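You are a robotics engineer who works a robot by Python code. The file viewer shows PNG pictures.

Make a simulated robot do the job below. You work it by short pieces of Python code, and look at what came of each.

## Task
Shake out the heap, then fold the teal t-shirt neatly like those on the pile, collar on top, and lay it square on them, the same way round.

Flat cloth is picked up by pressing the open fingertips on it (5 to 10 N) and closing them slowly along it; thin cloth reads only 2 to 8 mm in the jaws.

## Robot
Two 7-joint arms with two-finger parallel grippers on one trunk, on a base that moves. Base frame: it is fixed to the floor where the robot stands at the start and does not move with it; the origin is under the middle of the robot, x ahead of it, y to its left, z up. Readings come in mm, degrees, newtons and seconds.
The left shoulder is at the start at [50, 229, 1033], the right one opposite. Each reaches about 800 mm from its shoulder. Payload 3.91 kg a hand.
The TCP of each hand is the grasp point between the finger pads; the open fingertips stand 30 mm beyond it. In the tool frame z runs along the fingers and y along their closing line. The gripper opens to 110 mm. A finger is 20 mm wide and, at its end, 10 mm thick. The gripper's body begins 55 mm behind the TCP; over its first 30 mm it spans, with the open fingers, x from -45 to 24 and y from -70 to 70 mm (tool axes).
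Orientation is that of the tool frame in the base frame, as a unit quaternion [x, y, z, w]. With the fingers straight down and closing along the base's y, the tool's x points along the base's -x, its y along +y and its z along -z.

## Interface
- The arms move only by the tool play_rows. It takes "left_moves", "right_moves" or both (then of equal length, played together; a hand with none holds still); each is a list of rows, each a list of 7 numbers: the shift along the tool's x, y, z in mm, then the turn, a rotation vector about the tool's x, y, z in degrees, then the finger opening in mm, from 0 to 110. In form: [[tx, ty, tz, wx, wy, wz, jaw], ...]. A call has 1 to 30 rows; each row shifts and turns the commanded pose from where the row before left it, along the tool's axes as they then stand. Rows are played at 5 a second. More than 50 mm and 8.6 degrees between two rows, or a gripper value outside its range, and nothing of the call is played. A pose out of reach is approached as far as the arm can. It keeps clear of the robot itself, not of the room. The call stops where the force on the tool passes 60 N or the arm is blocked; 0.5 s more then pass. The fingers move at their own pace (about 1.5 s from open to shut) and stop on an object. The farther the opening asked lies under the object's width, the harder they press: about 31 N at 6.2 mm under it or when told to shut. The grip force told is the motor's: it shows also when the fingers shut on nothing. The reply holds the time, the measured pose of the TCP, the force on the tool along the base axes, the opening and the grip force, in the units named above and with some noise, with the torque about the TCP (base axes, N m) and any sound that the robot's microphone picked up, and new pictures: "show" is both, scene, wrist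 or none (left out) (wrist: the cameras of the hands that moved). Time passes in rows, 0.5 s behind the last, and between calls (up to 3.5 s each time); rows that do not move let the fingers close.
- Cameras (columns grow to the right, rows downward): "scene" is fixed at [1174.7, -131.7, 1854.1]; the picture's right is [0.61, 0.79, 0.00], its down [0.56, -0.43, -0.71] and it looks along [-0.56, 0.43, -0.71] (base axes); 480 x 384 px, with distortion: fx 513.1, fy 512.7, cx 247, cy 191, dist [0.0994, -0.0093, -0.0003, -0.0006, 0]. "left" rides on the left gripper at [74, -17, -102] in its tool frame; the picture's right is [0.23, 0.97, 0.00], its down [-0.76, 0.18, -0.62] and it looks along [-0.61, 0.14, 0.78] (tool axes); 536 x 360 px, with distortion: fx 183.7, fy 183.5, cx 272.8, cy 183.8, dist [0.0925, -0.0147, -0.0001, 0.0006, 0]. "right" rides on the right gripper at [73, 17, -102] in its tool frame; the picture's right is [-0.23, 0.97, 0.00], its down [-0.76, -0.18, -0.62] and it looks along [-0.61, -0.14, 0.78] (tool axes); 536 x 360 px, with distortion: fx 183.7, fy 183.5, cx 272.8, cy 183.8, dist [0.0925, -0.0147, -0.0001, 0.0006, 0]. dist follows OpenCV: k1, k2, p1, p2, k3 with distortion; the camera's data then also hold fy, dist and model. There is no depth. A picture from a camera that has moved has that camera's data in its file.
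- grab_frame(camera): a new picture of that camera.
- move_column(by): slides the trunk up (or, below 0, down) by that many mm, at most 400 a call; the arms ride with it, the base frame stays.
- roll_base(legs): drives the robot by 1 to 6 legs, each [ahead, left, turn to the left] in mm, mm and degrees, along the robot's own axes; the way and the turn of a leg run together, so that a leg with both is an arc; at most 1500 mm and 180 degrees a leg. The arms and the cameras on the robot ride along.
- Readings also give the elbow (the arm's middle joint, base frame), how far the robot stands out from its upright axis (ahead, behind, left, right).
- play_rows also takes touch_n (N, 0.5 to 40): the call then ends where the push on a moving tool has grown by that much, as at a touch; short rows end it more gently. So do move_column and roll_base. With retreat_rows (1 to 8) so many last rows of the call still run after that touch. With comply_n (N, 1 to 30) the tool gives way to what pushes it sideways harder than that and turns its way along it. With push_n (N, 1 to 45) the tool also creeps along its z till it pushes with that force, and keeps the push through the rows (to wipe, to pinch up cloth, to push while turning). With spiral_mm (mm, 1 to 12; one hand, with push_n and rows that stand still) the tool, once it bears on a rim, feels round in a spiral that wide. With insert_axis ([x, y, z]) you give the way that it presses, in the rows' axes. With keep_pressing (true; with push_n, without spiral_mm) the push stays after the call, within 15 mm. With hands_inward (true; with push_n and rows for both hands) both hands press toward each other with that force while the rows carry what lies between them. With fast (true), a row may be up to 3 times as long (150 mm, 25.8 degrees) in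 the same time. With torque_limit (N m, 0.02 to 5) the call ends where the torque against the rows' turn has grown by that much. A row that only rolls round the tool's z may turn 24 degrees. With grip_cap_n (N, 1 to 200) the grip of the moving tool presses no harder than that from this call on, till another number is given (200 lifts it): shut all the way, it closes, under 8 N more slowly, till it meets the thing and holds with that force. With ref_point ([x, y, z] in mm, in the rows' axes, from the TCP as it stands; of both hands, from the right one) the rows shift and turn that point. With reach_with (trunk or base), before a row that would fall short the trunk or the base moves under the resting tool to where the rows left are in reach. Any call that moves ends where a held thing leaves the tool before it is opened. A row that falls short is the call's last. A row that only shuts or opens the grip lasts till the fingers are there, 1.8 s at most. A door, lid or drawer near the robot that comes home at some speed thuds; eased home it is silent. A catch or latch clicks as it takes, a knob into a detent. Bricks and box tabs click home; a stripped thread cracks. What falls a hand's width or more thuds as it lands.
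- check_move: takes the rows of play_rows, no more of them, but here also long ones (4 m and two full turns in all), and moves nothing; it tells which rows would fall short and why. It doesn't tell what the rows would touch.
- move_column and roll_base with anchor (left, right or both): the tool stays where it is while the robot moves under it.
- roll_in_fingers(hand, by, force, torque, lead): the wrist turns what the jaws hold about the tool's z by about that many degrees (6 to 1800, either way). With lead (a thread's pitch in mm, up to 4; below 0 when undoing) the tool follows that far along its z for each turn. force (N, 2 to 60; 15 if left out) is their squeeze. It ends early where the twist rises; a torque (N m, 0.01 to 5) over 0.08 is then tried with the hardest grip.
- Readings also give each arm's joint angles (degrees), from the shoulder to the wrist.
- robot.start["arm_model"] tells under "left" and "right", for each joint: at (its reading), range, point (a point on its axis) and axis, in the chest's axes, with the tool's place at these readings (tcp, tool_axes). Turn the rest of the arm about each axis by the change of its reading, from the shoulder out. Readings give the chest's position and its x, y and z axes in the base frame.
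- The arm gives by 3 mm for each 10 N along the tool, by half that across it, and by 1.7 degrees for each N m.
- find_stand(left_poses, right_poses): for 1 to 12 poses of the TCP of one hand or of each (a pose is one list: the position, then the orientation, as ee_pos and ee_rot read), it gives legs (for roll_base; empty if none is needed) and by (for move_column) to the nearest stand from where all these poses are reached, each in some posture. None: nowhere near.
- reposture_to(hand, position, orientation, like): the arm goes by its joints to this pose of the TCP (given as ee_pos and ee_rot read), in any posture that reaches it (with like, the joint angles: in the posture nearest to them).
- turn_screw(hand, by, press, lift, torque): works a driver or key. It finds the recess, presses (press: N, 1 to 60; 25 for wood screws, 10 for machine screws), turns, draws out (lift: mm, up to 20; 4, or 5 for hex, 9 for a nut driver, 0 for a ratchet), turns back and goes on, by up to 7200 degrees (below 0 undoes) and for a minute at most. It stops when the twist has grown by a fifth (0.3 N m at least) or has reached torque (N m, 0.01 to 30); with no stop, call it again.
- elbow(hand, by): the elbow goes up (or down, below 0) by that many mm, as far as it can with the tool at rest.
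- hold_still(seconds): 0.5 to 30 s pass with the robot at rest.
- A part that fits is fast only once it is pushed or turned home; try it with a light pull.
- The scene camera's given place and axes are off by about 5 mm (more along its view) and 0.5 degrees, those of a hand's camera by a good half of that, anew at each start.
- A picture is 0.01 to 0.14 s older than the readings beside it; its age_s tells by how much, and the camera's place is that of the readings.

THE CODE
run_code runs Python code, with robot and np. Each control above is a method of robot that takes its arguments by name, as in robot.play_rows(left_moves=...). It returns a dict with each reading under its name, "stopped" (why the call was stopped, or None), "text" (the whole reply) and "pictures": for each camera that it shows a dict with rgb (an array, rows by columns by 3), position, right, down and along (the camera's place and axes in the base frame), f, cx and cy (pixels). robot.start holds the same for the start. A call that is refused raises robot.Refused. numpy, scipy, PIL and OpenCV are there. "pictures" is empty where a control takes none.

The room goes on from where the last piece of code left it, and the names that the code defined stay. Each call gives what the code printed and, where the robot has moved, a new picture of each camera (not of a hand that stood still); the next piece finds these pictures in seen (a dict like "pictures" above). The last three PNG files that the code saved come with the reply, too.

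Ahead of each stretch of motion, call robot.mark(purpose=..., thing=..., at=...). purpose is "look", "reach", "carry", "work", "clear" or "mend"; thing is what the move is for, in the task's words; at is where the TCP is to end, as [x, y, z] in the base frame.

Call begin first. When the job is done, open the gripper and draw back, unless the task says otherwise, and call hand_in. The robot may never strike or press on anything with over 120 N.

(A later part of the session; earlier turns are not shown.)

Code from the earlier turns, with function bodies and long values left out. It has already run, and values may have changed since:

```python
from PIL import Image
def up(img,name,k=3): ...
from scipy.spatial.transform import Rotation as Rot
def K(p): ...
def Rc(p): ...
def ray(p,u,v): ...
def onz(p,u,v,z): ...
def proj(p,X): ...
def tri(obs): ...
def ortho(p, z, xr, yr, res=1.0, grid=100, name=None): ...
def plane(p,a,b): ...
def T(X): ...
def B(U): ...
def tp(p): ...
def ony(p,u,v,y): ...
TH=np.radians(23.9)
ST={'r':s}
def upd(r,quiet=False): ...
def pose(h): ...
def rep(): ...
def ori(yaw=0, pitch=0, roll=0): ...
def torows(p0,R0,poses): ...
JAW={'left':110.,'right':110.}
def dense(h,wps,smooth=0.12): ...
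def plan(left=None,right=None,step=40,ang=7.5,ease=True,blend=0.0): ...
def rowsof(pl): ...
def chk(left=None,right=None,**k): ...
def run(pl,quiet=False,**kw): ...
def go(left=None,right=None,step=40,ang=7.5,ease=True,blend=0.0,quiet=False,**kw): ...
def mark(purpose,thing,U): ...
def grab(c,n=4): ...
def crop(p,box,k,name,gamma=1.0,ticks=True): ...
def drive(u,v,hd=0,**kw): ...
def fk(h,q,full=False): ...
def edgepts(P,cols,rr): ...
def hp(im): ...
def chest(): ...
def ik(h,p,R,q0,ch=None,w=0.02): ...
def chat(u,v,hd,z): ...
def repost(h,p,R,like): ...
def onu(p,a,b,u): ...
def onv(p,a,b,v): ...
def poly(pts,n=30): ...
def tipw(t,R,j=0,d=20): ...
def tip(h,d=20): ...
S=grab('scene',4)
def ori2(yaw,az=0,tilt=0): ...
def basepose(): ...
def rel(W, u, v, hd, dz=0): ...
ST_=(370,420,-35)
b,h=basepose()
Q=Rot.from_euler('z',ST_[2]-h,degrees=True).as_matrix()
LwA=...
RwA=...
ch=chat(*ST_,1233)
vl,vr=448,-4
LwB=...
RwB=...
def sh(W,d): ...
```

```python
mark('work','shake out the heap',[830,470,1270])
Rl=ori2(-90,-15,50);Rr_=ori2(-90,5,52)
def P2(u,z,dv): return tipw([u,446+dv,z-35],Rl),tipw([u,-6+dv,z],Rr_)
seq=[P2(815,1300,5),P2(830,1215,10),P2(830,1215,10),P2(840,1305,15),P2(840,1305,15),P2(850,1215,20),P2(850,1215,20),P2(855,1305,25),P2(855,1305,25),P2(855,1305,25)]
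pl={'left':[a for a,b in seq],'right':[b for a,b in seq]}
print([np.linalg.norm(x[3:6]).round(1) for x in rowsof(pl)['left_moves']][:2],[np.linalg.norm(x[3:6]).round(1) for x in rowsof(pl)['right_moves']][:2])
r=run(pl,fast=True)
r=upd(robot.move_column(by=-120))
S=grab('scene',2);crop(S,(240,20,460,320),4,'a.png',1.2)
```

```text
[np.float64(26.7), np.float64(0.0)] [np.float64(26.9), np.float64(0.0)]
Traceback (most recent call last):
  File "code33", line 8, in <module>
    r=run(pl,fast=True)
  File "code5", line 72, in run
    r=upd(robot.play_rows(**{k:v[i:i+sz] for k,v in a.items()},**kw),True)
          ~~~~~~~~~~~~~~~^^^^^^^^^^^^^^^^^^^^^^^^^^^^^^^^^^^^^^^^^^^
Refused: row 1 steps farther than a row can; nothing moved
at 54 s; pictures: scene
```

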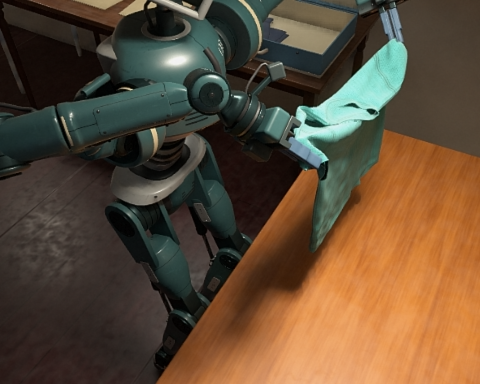

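```python
p0=plan([seq[0][0]],[seq[0][1]],ang=10,ease=False)
pl={'left':p0['left']+[a for a,b in seq[1:]],'right':p0['right']+[b for a,b in seq[1:]]}
r=run(pl,fast=True)
if not r['stopped']: r=upd(robot.move_column(by=-120))
S=grab('scene',2);crop(S,(240,20,460,320),4,'a.png',1.2)
```

```text
t 57.1 stopped None | base [358.  203.5] 0.1 chest z 1233.0
  left [ 839.7  475.1 1283.1] z [0.74, -0.2, -0.64] y [0.67, 0.09, 0.74] F [ 0.8  0.5 -0.9] w 3.1 g 31.1 q [-49.3, 109.4, 78.2, 118.1, 86.2, -65.5, -38.3] el [ 500.3  716.9 1309. ]
  right [ 838.7   17.8 1317.7] z [0.78, 0.06, -0.62] y [0.62, -0.03, 0.78] F [-0.3 -1.3  1.1] w 3.1 g 10.0 q [152.4, 47.6, -121.9, 118.3, -93.6, 62.4, -18.9] el [ 523.1 -243.6 1424.9]
["left joints allow a turn about the tool's z of: [130.0, -210.0]", "right joints allow a turn about the tool's z of: [190.0, -150.0]"]
t 59.2 stopped None | base [358.1 203.4] 0.1 chest z 1113.6
  left [ 840.3  474.5 1163.6] z [0.74, -0.2, -0.64] y [0.66, 0.09, 0.74] F [ 1.   0.3 -0.7] w 3.1 g 31.5 q [-49.3, 109.6, 78.2, 118.0, 86.1, -65.5, -38.2] el [ 501.1  716.4 1189.8]
  right [ 839.1   17.7 1197.6] z [0.78, 0.06, -0.62] y [0.62, -0.03, 0.78] F [-0.4 -1.4  0.8] w 3.1 g 9.5 q [152.3, 47.6, -121.8, 118.3, -93.8, 62.3, -18.8] el [ 523.  -243.8 1304.9]
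at 59 s; pictures: scene, right, left, a.png
```

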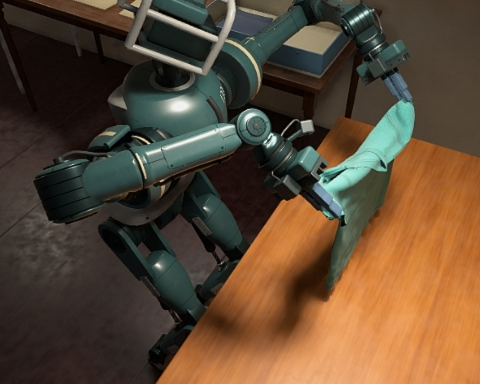

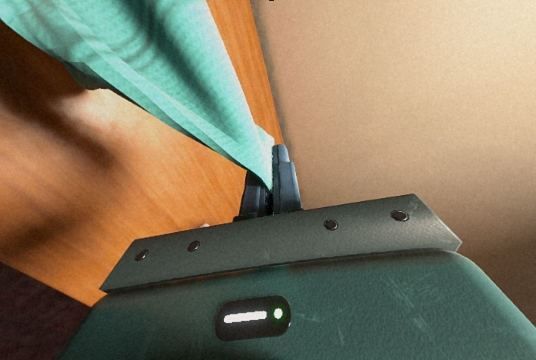

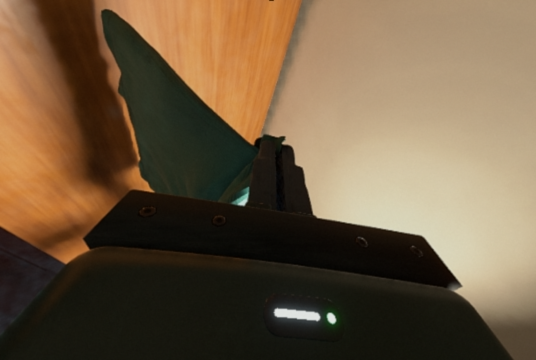

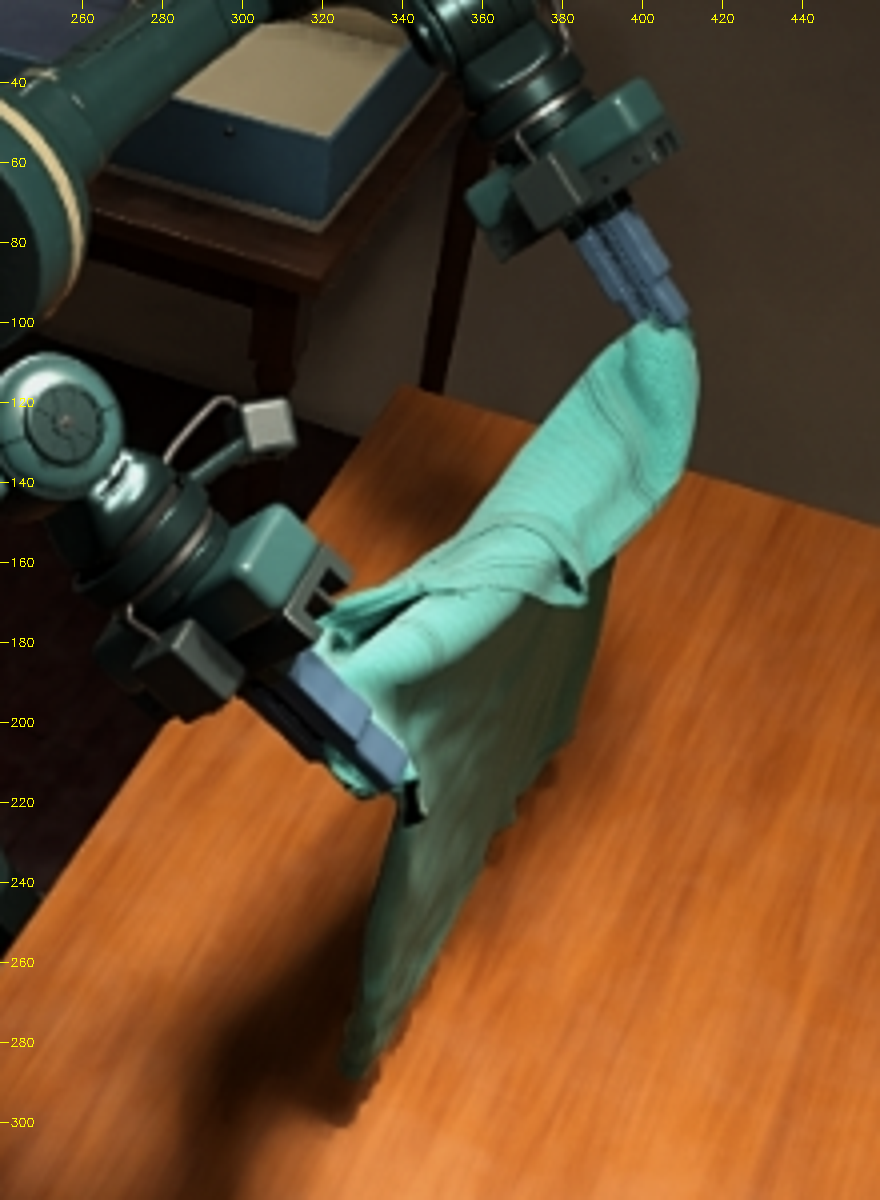

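```python
L=grab('left',1);print(tri([(S,382,203),(L,106,11)]),onu(S,328,289,855))
vl,vr=506,56
LwB=[tipw([1065,vl,1110],ori2(-90,0,70)),tipw([1010,vl,1025],ori2(-90,0,60)),tipw([885,vl,905],ori2(-90,0,42)),tipw([795,vl,820],ori2(-90,0,30)),tipw([765,vl,802],ori2(-90,0,25))]
RwB=[tipw([1065,vr,1175],ori2(-90,0,70)),tipw([1010,vr,1090],ori2(-90,0,60)),tipw([880,vr,965],ori2(-90,0,42)),tipw([760,vr,850],ori2(-90,0,28)),tipw([695,vr,802],ori2(-90,0,18))]
c=chk(LwB,RwB,blend=1.0,step=45)
if 'every row' in c['text']:
    mark('work','lay the teal t-shirt flat',RwB[-1][0])
    r=go(LwB,RwB,blend=1.0,step=45)
    S=grab('scene',3);crop(S,(200,100,480,384),4,'a.png',1.2)
    ortho(S,778,(560,1200),(-50,650),0.6,50,'b.png')
```

```text
(array([874.4, 441.5, 826.1]), [4.0, 4.0]) [855.  109.2 827.4]
every row is in reach
t 66.7 stopped None | base [358.2 203.5] 0.1 chest z 1113.8
  left [755.6 506.4 820.3] z [0.42, 0.0, -0.91] y [0.91, -0.0, 0.42] F [ 0.7  0.8 -0.6] w 3.1 g 31.6 q [-55.3, 120.9, 20.1, 128.0, 45.5, -42.0, -4.3] el [ 552.3  693.9 1193. ]
  right [688.4  55.9 821.3] z [0.31, 0.0, -0.95] y [0.95, 0.0, 0.31] F [-0.4 -2.8 -0.1] w 3.1 g 9.5 q [97.8, 39.7, -126.2, 137.2, -129.1, 69.2, 17.9] el [ 659.  -211.4 1136.1]
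["left joints allow a turn about the tool's z of: [210.0, -180.0]", "right joints allow a turn about the tool's z of: [210.0, -200.0]"]
at 67 s; pictures: scene, right, left, a.png, b.png
```

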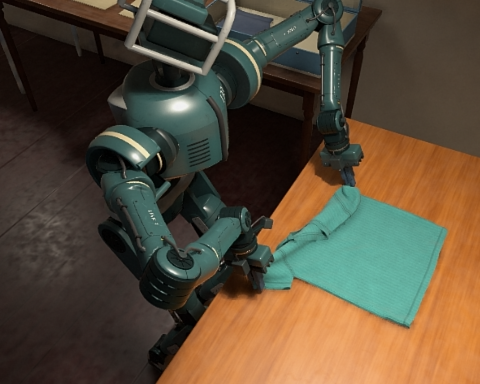

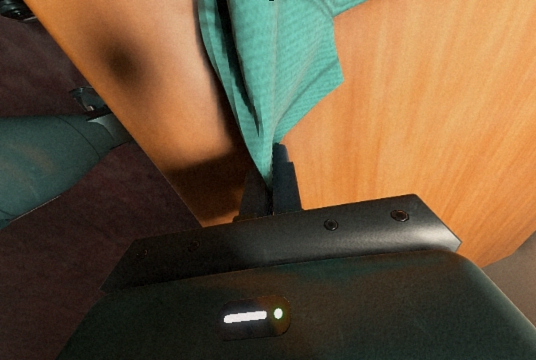

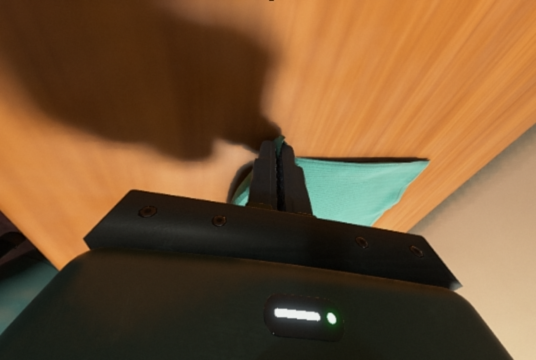

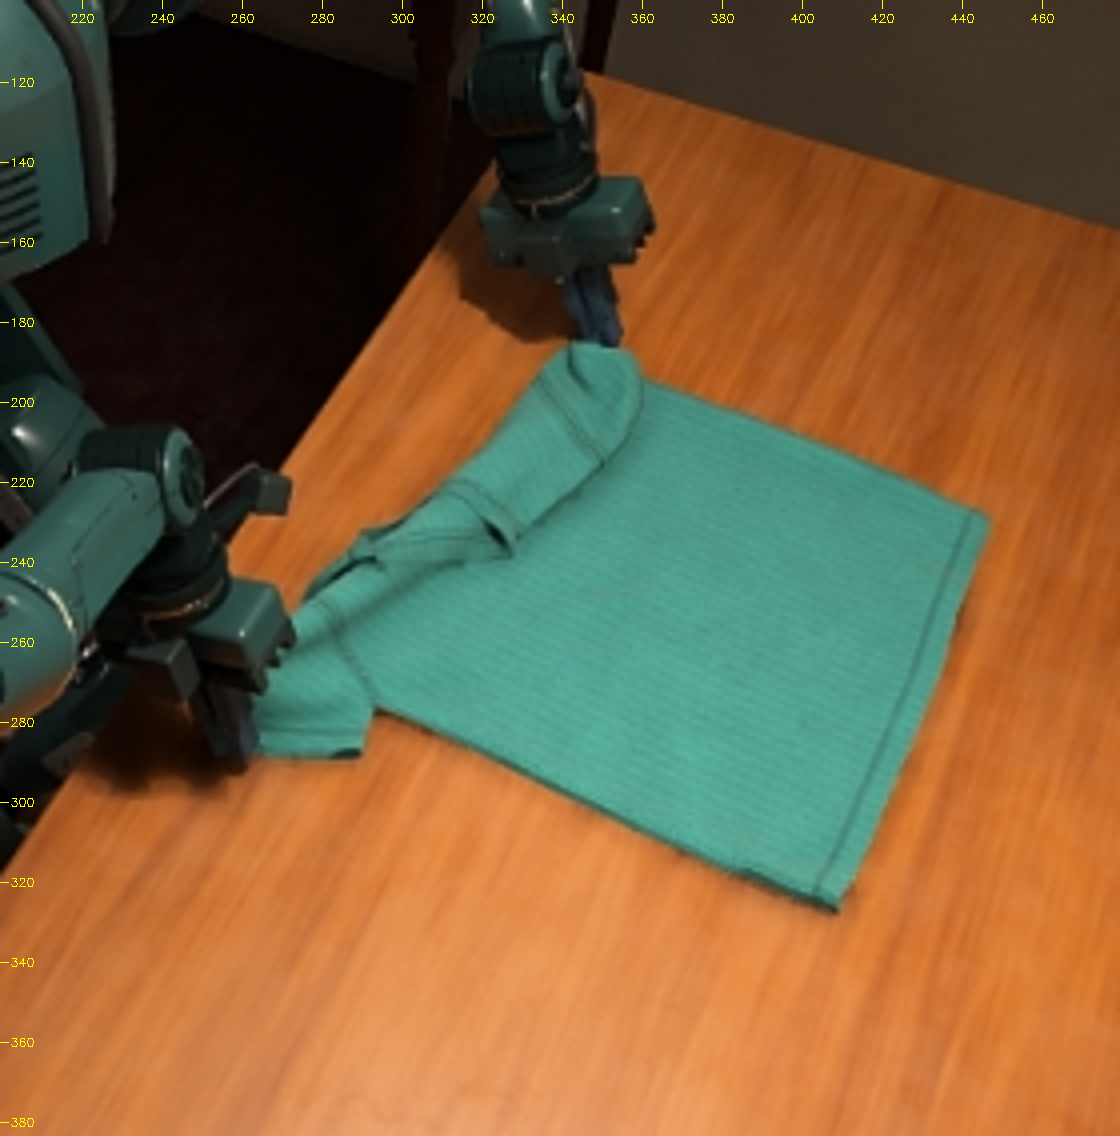

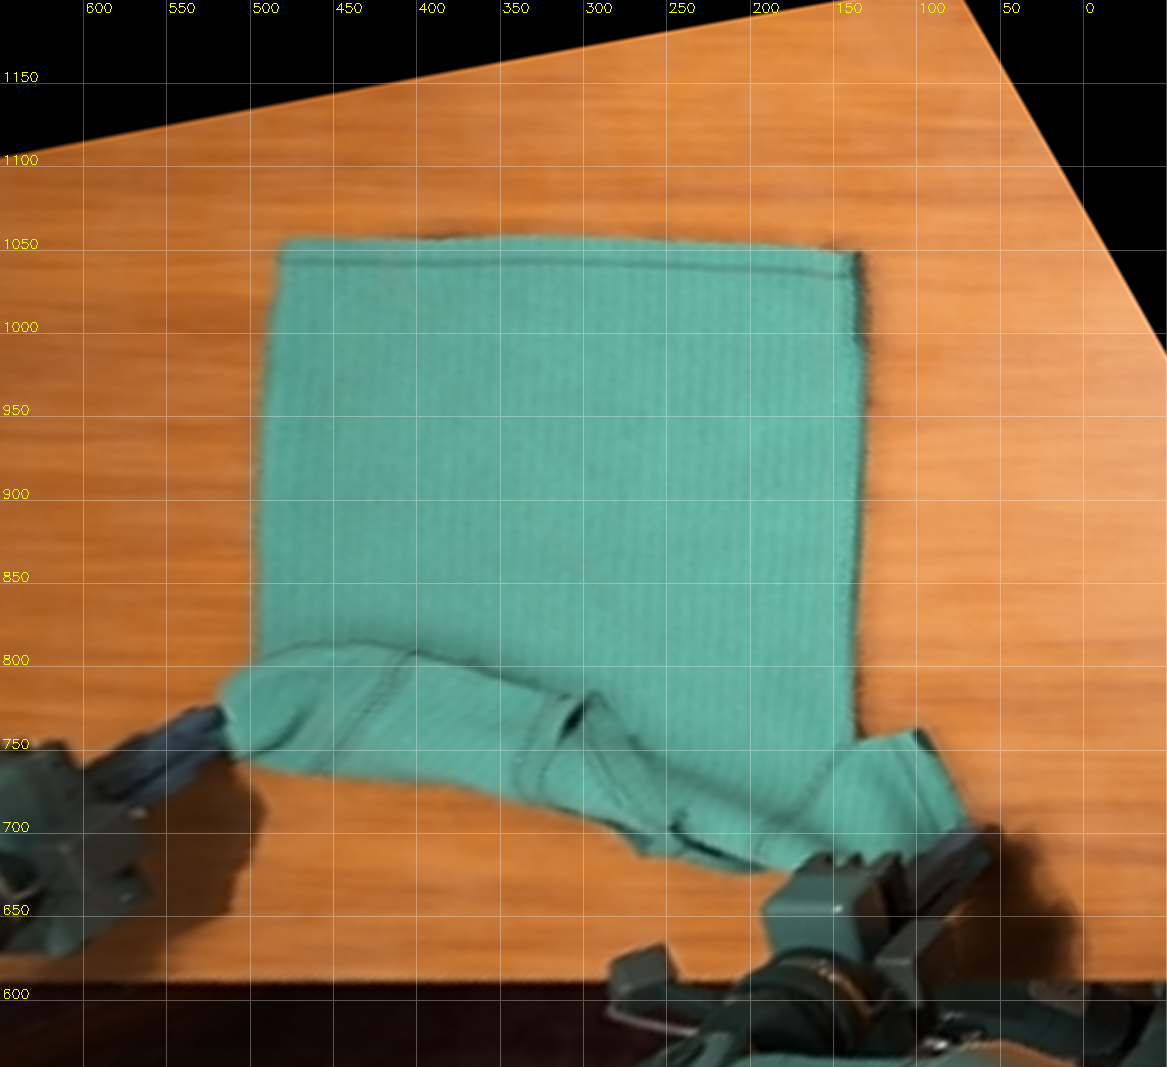

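```python
PS4=S
mark('work','lay the teal t-shirt flat',[757,520,815])
r=go([tipw([762,520,798],ori2(-90,0,15))],[tipw([660,54,798],ori2(-90,0,10))],step=15,ang=4,quiet=True)
S=grab('scene',1);crop(S,(220,150,400,320),5,'a.png',1.2)
p,R=pose('left')
r=upd(robot.play_rows(left_moves=[[0,0,0,0,0,0,26]]),True);JAW['left']=26
mark('reach','teal t-shirt shoulder',[790,460,900])
r=go([(p+[0,12,50],R,30),([790,460,900],ori(-90),40)],None,step=35,blend=0.8)
S=grab('scene',3);L=grab('left',3)
ortho(S,785,(560,900),(0,600),0.45,50,'b.png');crop(L,(100,0,440,220),4,'c.png',1.0)
```

```text
t 70.3 stopped None | base [358.2 203.5] 0.1 chest z 1113.4
  left [789.1 460.  899.7] z [-0.0, -0.0, -1.0] y [1.0, -0.0, -0.0] F [ 0.4  0.9 -0.6] w 40.6 g 0.1 q [-49.9, 139.2, 31.3, 109.6, 112.6, -55.0, -44.5] el [ 602.7  626.7 1256. ]
  right [657.3  53.6 817.2] z [0.17, 0.0, -0.99] y [0.99, 0.0, 0.17] F [-0.3 -2.9 -0.8] w 3.1 g 10.2 q [97.6, 40.7, -125.5, 138.3, -120.2, 67.8, 14.3] el [ 655.4 -216.2 1134. ]
["left joints allow a turn about the tool's z of: [130.0, -220.0]"]
at 70 s; pictures: scene, right, left, a.png, b.png, c.png
```

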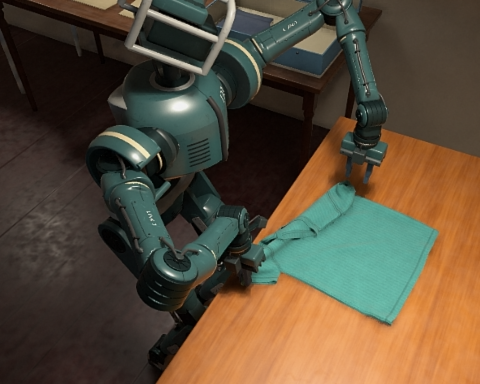

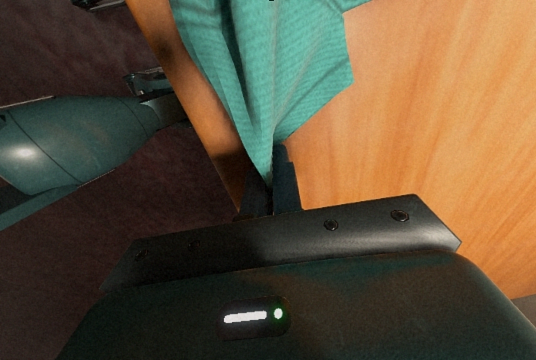

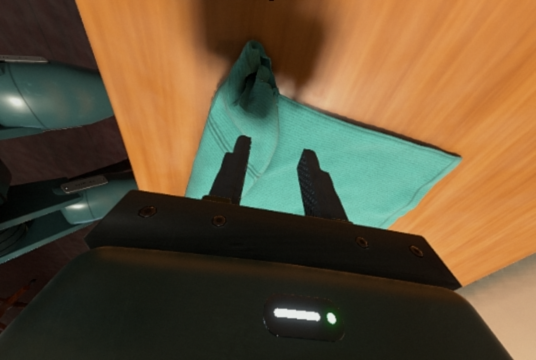

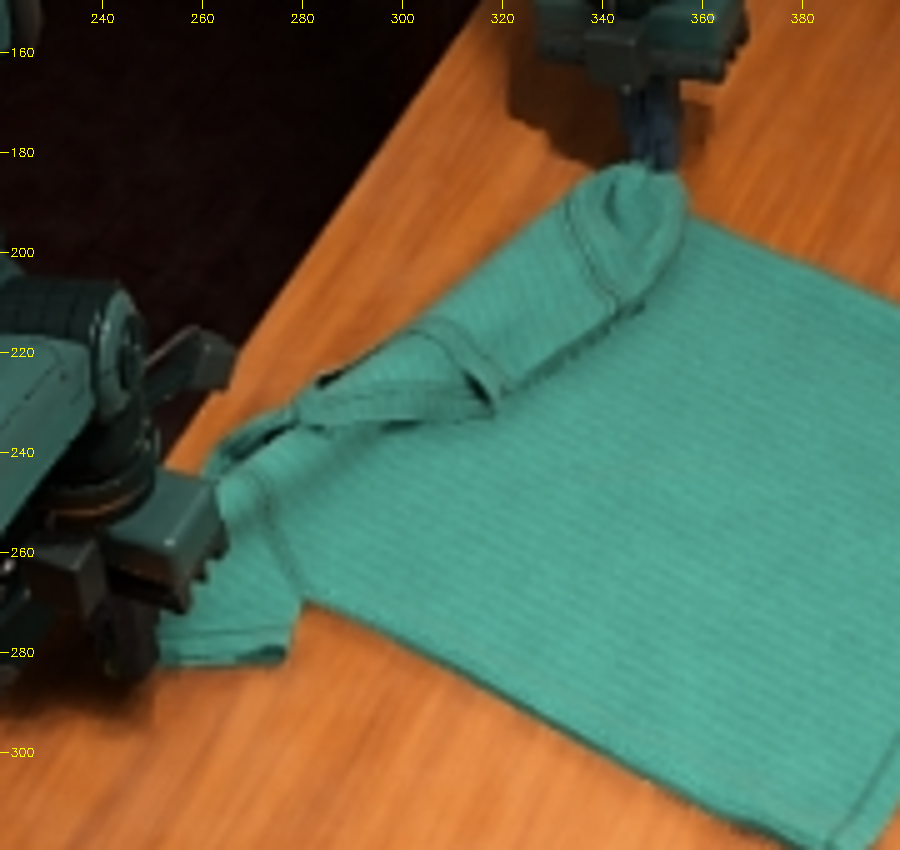

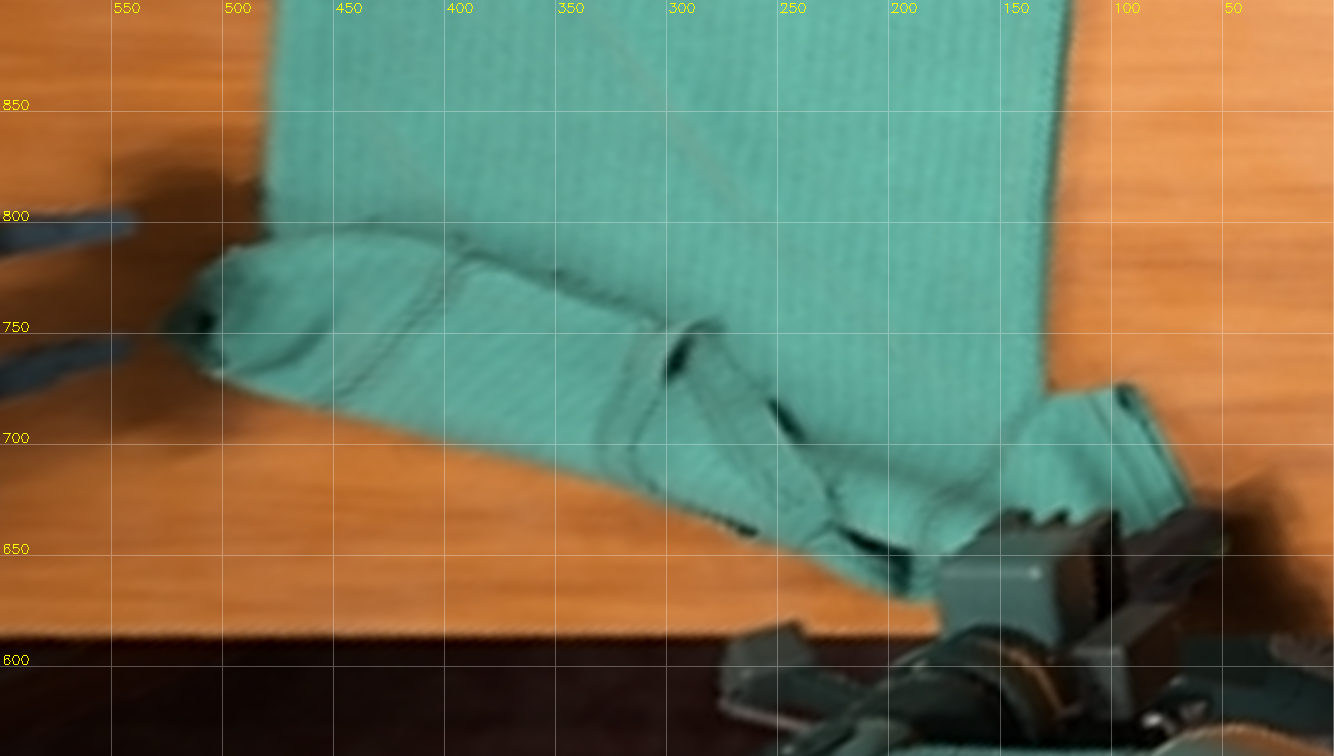

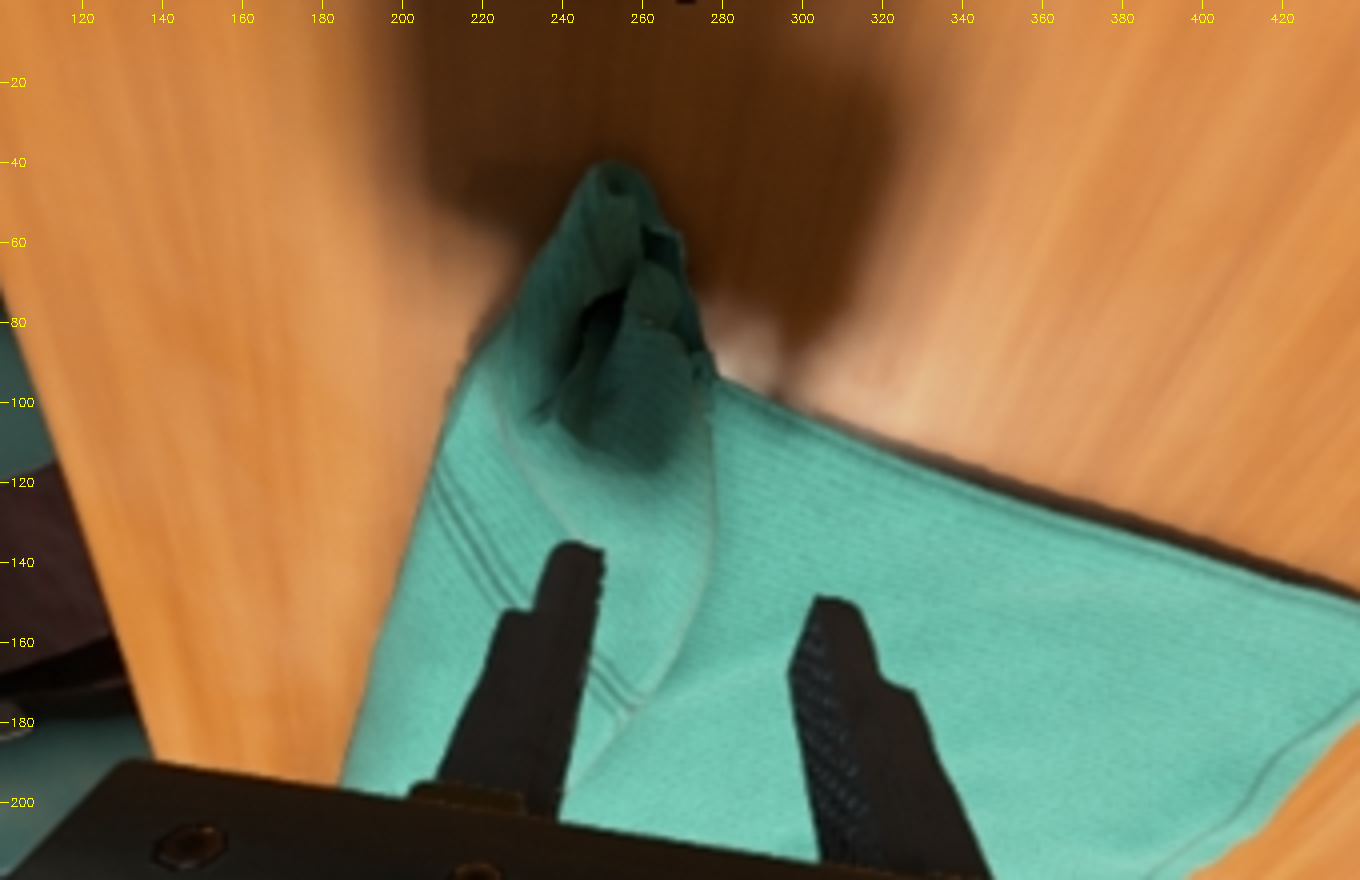

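```python
PS5=S;PL5=L
crop(S,(290,170,370,250),12,'a.png',1.2)
def fromortho(p,u,v,z): return tuple(proj(p,[u,v,z])[0])
a=fromortho(S,783,391,785);print(a,tri([(S,*a),(L,257,177)]))
print('hem corner',tri([(S,437.5,230),(L,462,157.5)]))
a=ortho(L,780,(650,1100),(330,600),0.5,50);b=ortho(S,780,(650,1100),(330,600),0.5,50)
Image.fromarray(np.hstack([a,b])).save('b.png')
```

```text
(np.float64(340.3696127178522), np.float64(213.19192055889712)) (array([785.1, 380.8, 796. ]), [0.3, 0.3])
hem corner (array([1034.5,  460.5,  783.5]), [0.8, 0.8])
at 70 s; pictures: a.png, b.png
```

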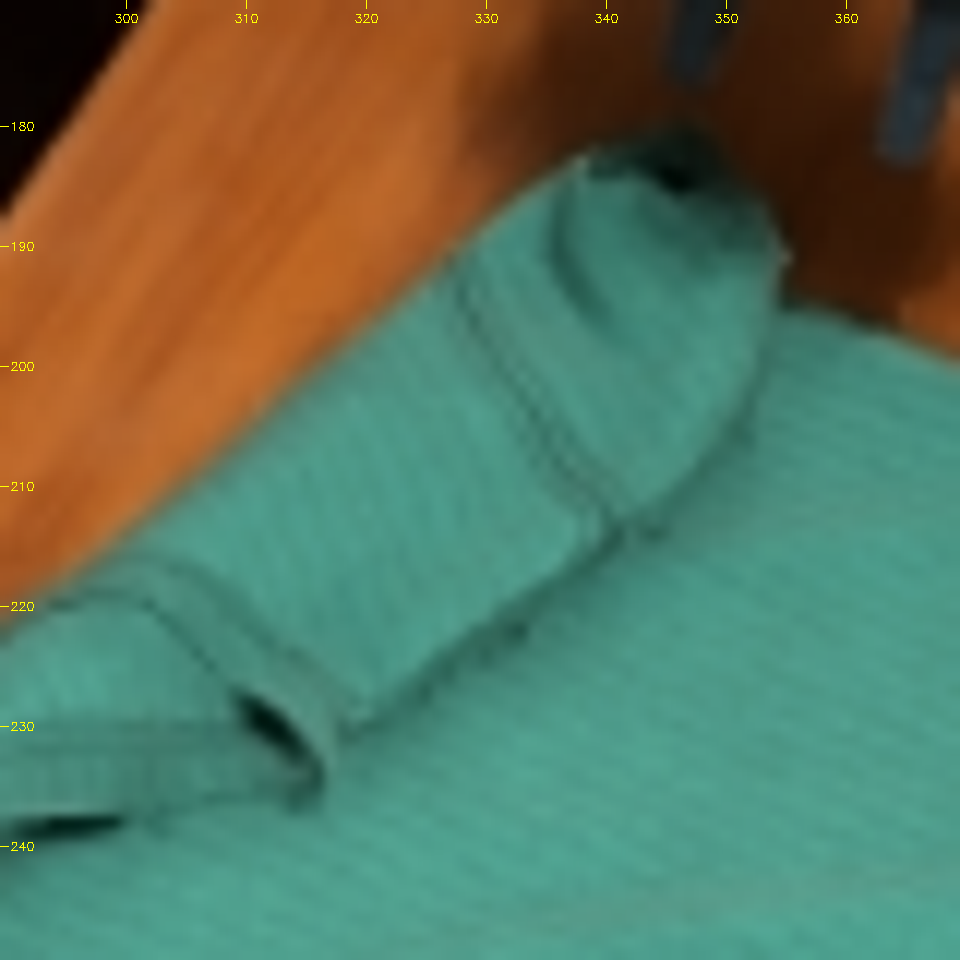

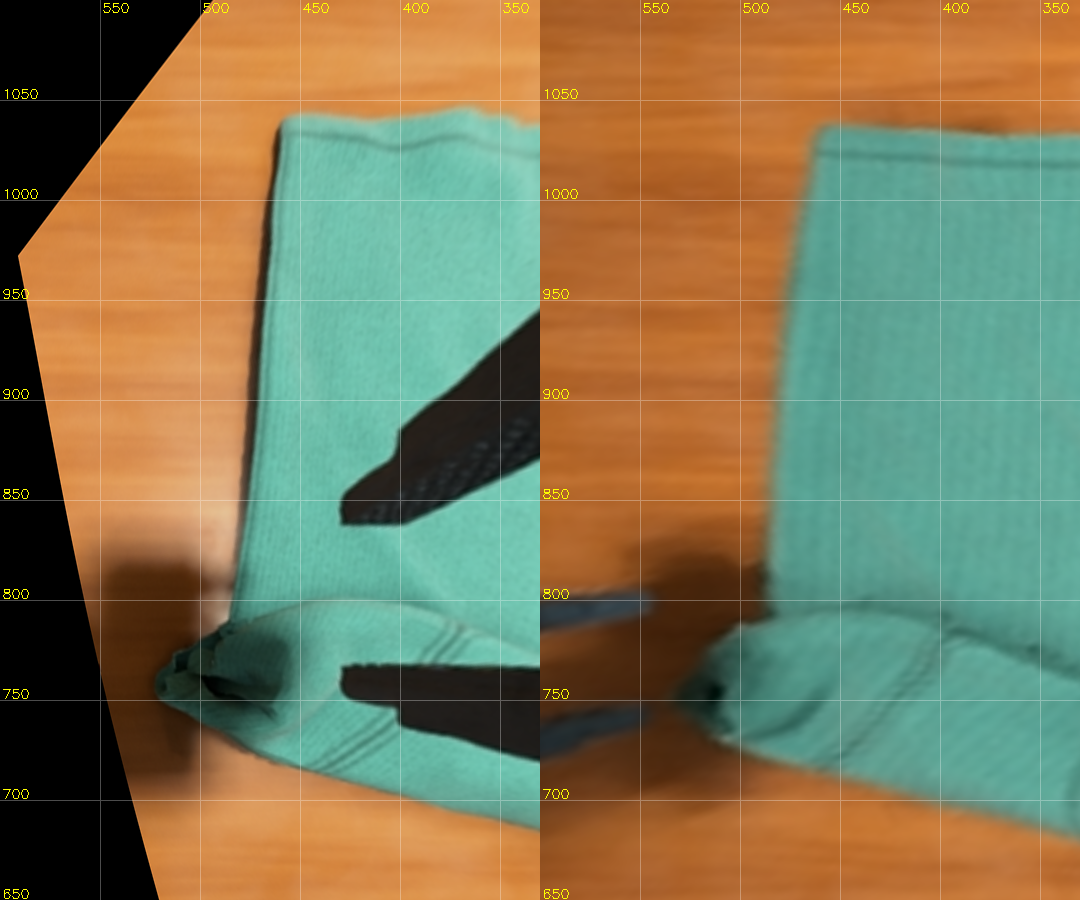

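```python
E=np.array([786,388,0.]);n=np.array([np.cos(np.radians(-18)),np.sin(np.radians(-18)),0])
Rp=ori2(-108,162,8)
c0=E-5*n
mark('reach','teal t-shirt shoulder',c0+[0,0,817])
r=go([tipw(c0+[0,0,835],Rp,36,30),tipw(c0+[0,0,803],Rp,36,30)],None,step=35,blend=0.6,quiet=True)
r=go([tipw(c0+[0,0,780],Rp,36,30)],None,step=2.5,ease=False,touch_n=2.5)
print(tip('left',30))
L=grab('left',2);crop(L,(180,60,380,220),6,'a.png',0.7)
```

```text
t 72.2 stopped None | base [358.2 203.5] 0.1 chest z 1113.4
  left [784.4 395.  853.7] z [-0.12, 0.04, -0.99] y [0.95, -0.29, -0.13] F [-0.  -0.1 -0.1] w 37.8 g 0.1 q [-66.7, 146.7, 45.1, 103.7, 109.5, -61.7, -51.7] el [ 657.4  590.4 1206.2]
  right [657.4  53.6 817.2] z [0.17, 0.0, -0.99] y [0.99, 0.0, 0.17] F [-0.5 -2.9 -0.8] w 3.1 g 10.2 q [97.6, 40.7, -125.5, 138.3, -120.2, 67.8, 14.3] el [ 655.4 -216.2 1134. ]
['left hand out of reach, approached as far as the arm can: row 3 (row 3: joint 1, 2 at its end (1 is at the shoulder); short by 4.0 mm and 0.0 degrees)', "left joints allow a turn about the tool's z of: [120.0, -220.0]"]
[780.7 396.2 823.9]
at 72 s; pictures: scene, left, a.png
```

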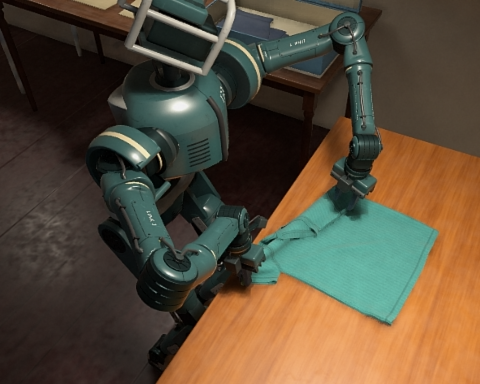

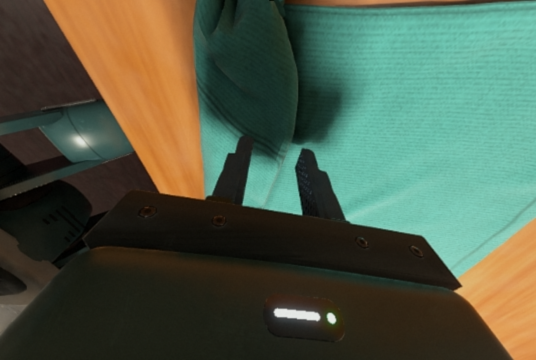

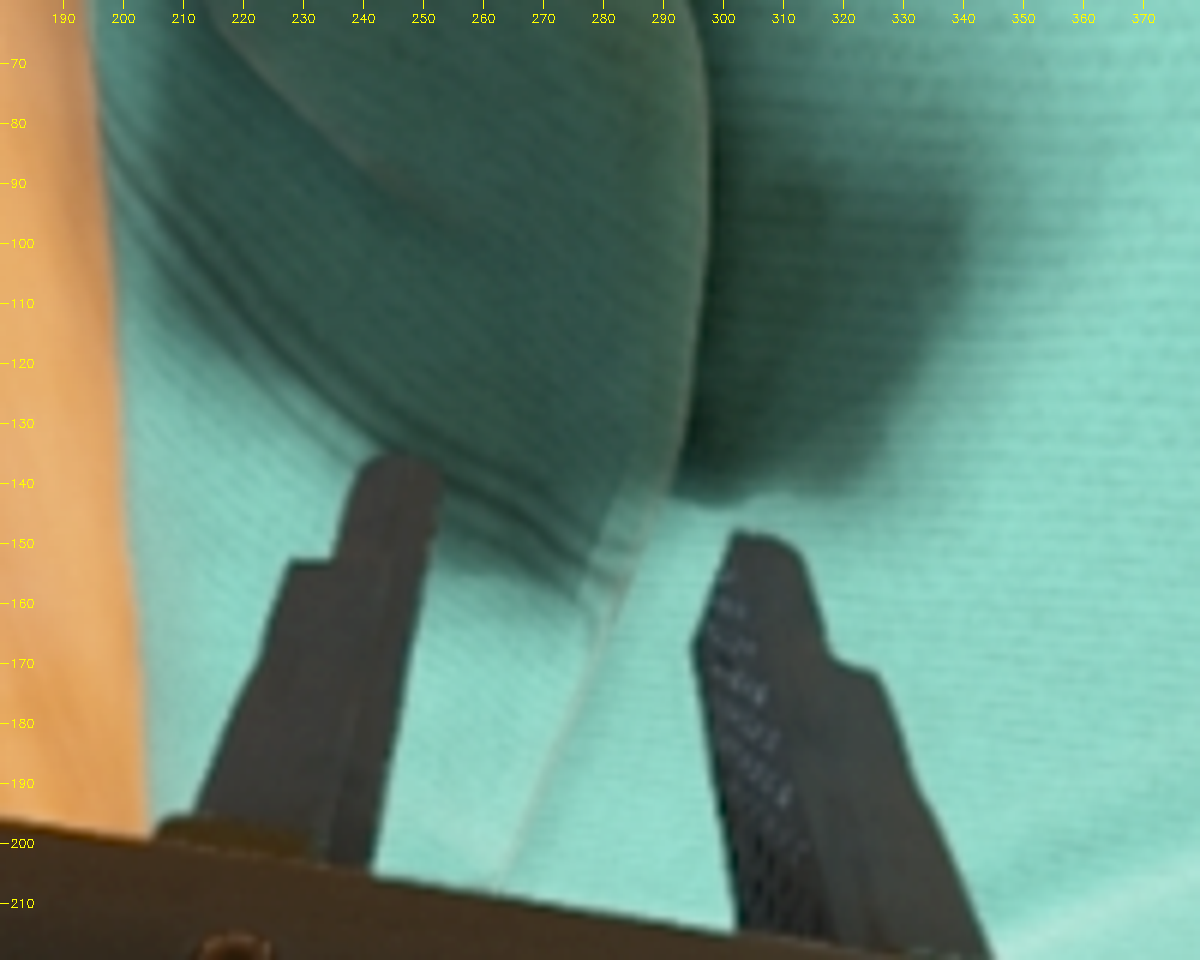

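```python
r=upd(robot.move_column(by=-90,anchor='both'))
print(tri([(PL5,257,177),(L,283,158)]))
c=chk([tipw(c0+[0,0,780],Rp,36,30),tipw([720,410,860],Rp,0,30),tipw([625,445,795],Rp,0,30)],None)
```

```text
t 74.2 stopped None | base [358.2 203.5] 0.1 chest z 1023.4
  left [784.3 395.5 855. ] z [-0.12, 0.04, -0.99] y [0.95, -0.29, -0.13] F [ 0.2 -0.1  0. ] w 37.8 g 0.1 q [-56.3, 143.8, 49.3, 105.2, 117.3, -72.3, -54.3] el [ 629.2  603.1 1156.2]
  right [656.9  54.  818.1] z [0.17, 0.0, -0.99] y [0.99, 0.0, 0.17] F [-0.6 -2.8 -0.9] w 3.1 g 10.0 q [111.8, 44.6, -116.7, 143.2, -99.4, 72.3, 8.2] el [ 630.3 -231.2 1102. ]
(array([785.5, 371.8, 783.9]), [0.0, 0.0])
every row is in reach
at 74 s; pictures: scene
```

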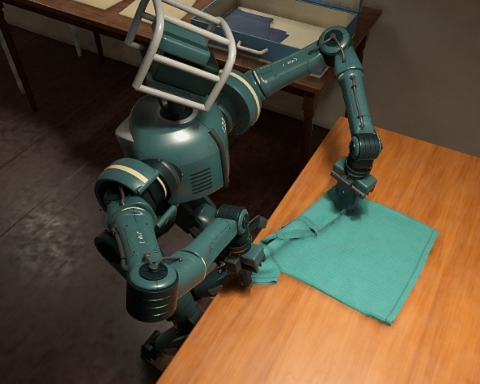

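```python
c0=np.array([783,388,0.])
r=go([tipw(c0+[0,0,802],Rp,38,30)],None,step=15,quiet=True)
r=go([tipw(c0+[0,0,776],Rp,38,30)],None,step=2.5,ease=False,touch_n=2.5)
print(tip('left',30))
L=grab('left',2);crop(L,(180,60,380,220),6,'a.png',0.7)
```

```text
t 77.3 stopped stopped in row 8 (left hand): the force on the tool changed by as much as was asked; the commanded pose now lies on the row's line, as far along as the tool got | base [358.2 203.5] 0.1 chest z 1023.4
  left [787.4 386.8 817.7] z [-0.13, 0.04, -0.99] y [0.94, -0.31, -0.14] F [-0.1  0.6  1.2] w 37.4 g 0.0 q [-61.1, 146.6, 48.2, 103.6, 115.1, -68.4, -54.1] el [ 646.7  590.6 1141. ]
  right [657.   54.2 817.3] z [0.17, 0.0, -0.99] y [0.99, 0.0, 0.17] F [-0.3 -2.9 -0.7] w 3.1 g 9.6 q [111.7, 44.5, -116.7, 143.1, -99.5, 72.2, 8.2] el [ 631.9 -230.8 1100.9]
["left joints allow a turn about the tool's z of: [120.0, -220.0]", "stopped in row 8 (left hand): the force on the tool changed by as much as was asked; the commanded pose now lies on the row's line, as far along as the tool got"]
[783.5 388.1 788. ]
at 77 s; pictures: scene, left, a.png
```

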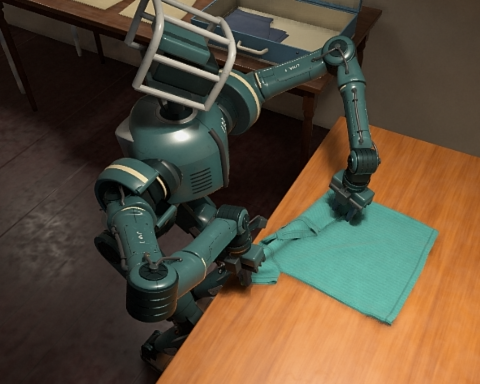

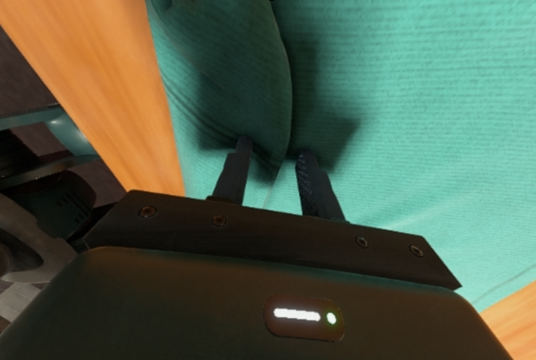

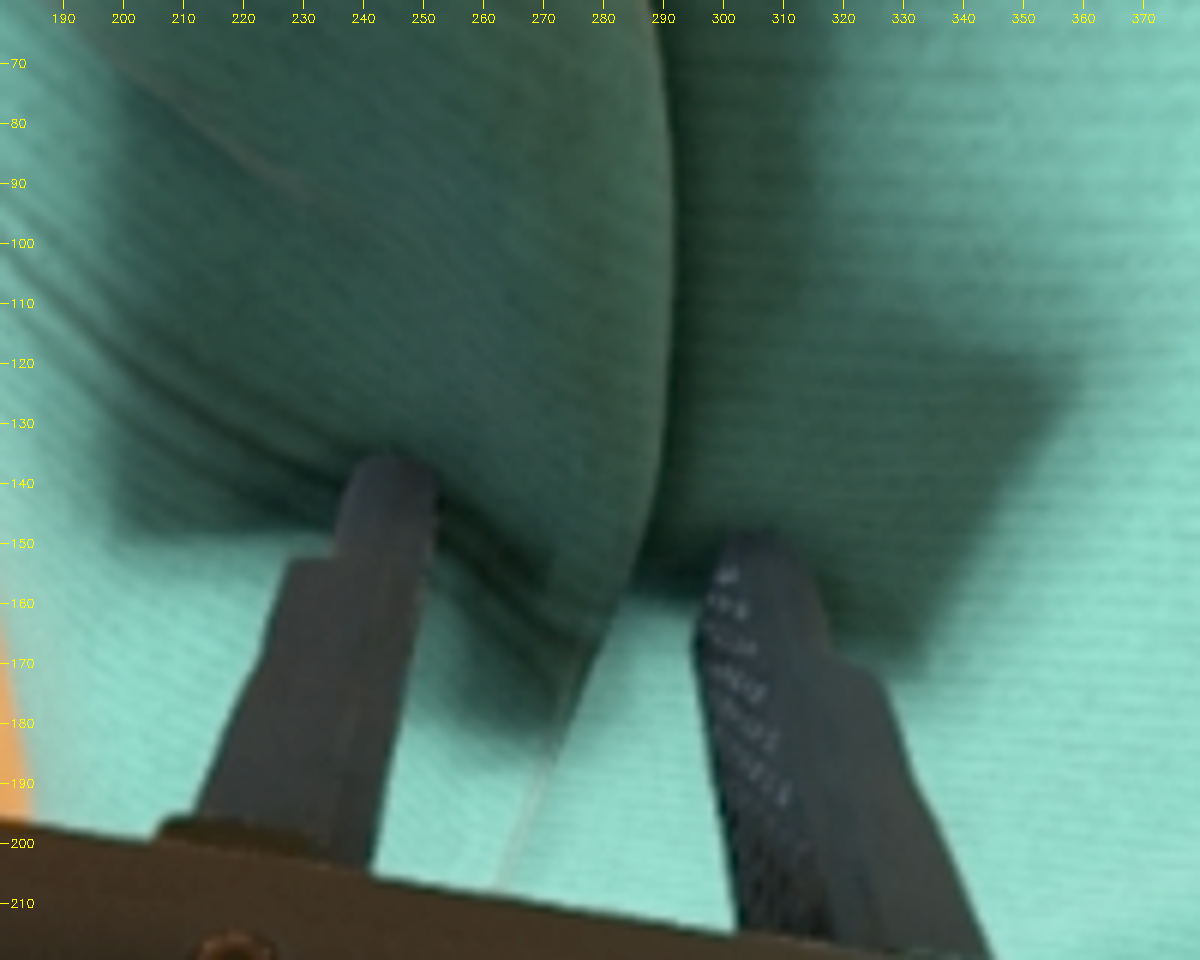

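```python
p,R=pose('left')
mark('work','turn the shoulder of the teal t-shirt out flat',[630,440,825])
js=[33,28,23,18,13,8,0,0]
r=run({'left':[(p-n*min(12,2*(i+1))+[0,0,0.15*i],R,j) for i,j in enumerate(js)]})
L=grab('left',1);crop(L,(180,60,380,220),5,'a.png',0.7)
p,R=pose('left')
r=go([(p-n*22+[0,0,40],R,0)],None,step=20)
L=grab('left',1);crop(L,(120,0,420,220),4,'b.png',0.7)
S=grab('scene',2);crop(S,(230,150,400,300),6,'c.png',1.2)
```

```text
t 79.5 stopped None | base [358.2 203.5] 0.1 chest z 1023.4
  left [776.  390.7 818.3] z [-0.13, 0.04, -0.99] y [0.94, -0.3, -0.14] F [ 0.5 -0.2  0.3] w 2.3 g 23.9 q [-60.0, 145.1, 47.5, 106.6, 114.3, -67.8, -52.8] el [ 640.6  596.7 1142.9]
  right [657.   54.2 817.3] z [0.17, 0.0, -0.99] y [0.99, 0.0, 0.17] F [-0.5 -2.8 -0.7] w 3.1 g 9.6 q [111.7, 44.5, -116.7, 143.1, -99.5, 72.2, 8.2] el [ 631.9 -230.8 1100.9]
["left joints allow a turn about the tool's z of: [120.0, -220.0]"]
t 80.7 stopped None | base [358.2 203.5] 0.1 chest z 1023.4
  left [754.9 398.1 858.5] z [-0.13, 0.04, -0.99] y [0.94, -0.3, -0.14] F [ 0.1 -0.1 -0.5] w 2.3 g 23.4 q [-53.4, 141.4, 48.3, 111.8, 117.0, -72.0, -52.0] el [ 616.7  613.9 1163. ]
  right [657.1  54.1 817.3] z [0.17, 0.0, -0.99] y [0.99, 0.0, 0.17] F [-0.6 -3.2 -0.7] w 3.1 g 9.4 q [111.7, 44.6, -116.7, 143.1, -99.5, 72.2, 8.2] el [ 631.9 -230.8 1100.9]
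["left joints allow a turn about the tool's z of: [120.0, -220.0]"]
at 81 s; pictures: scene, left, a.png, b.png, c.png
```

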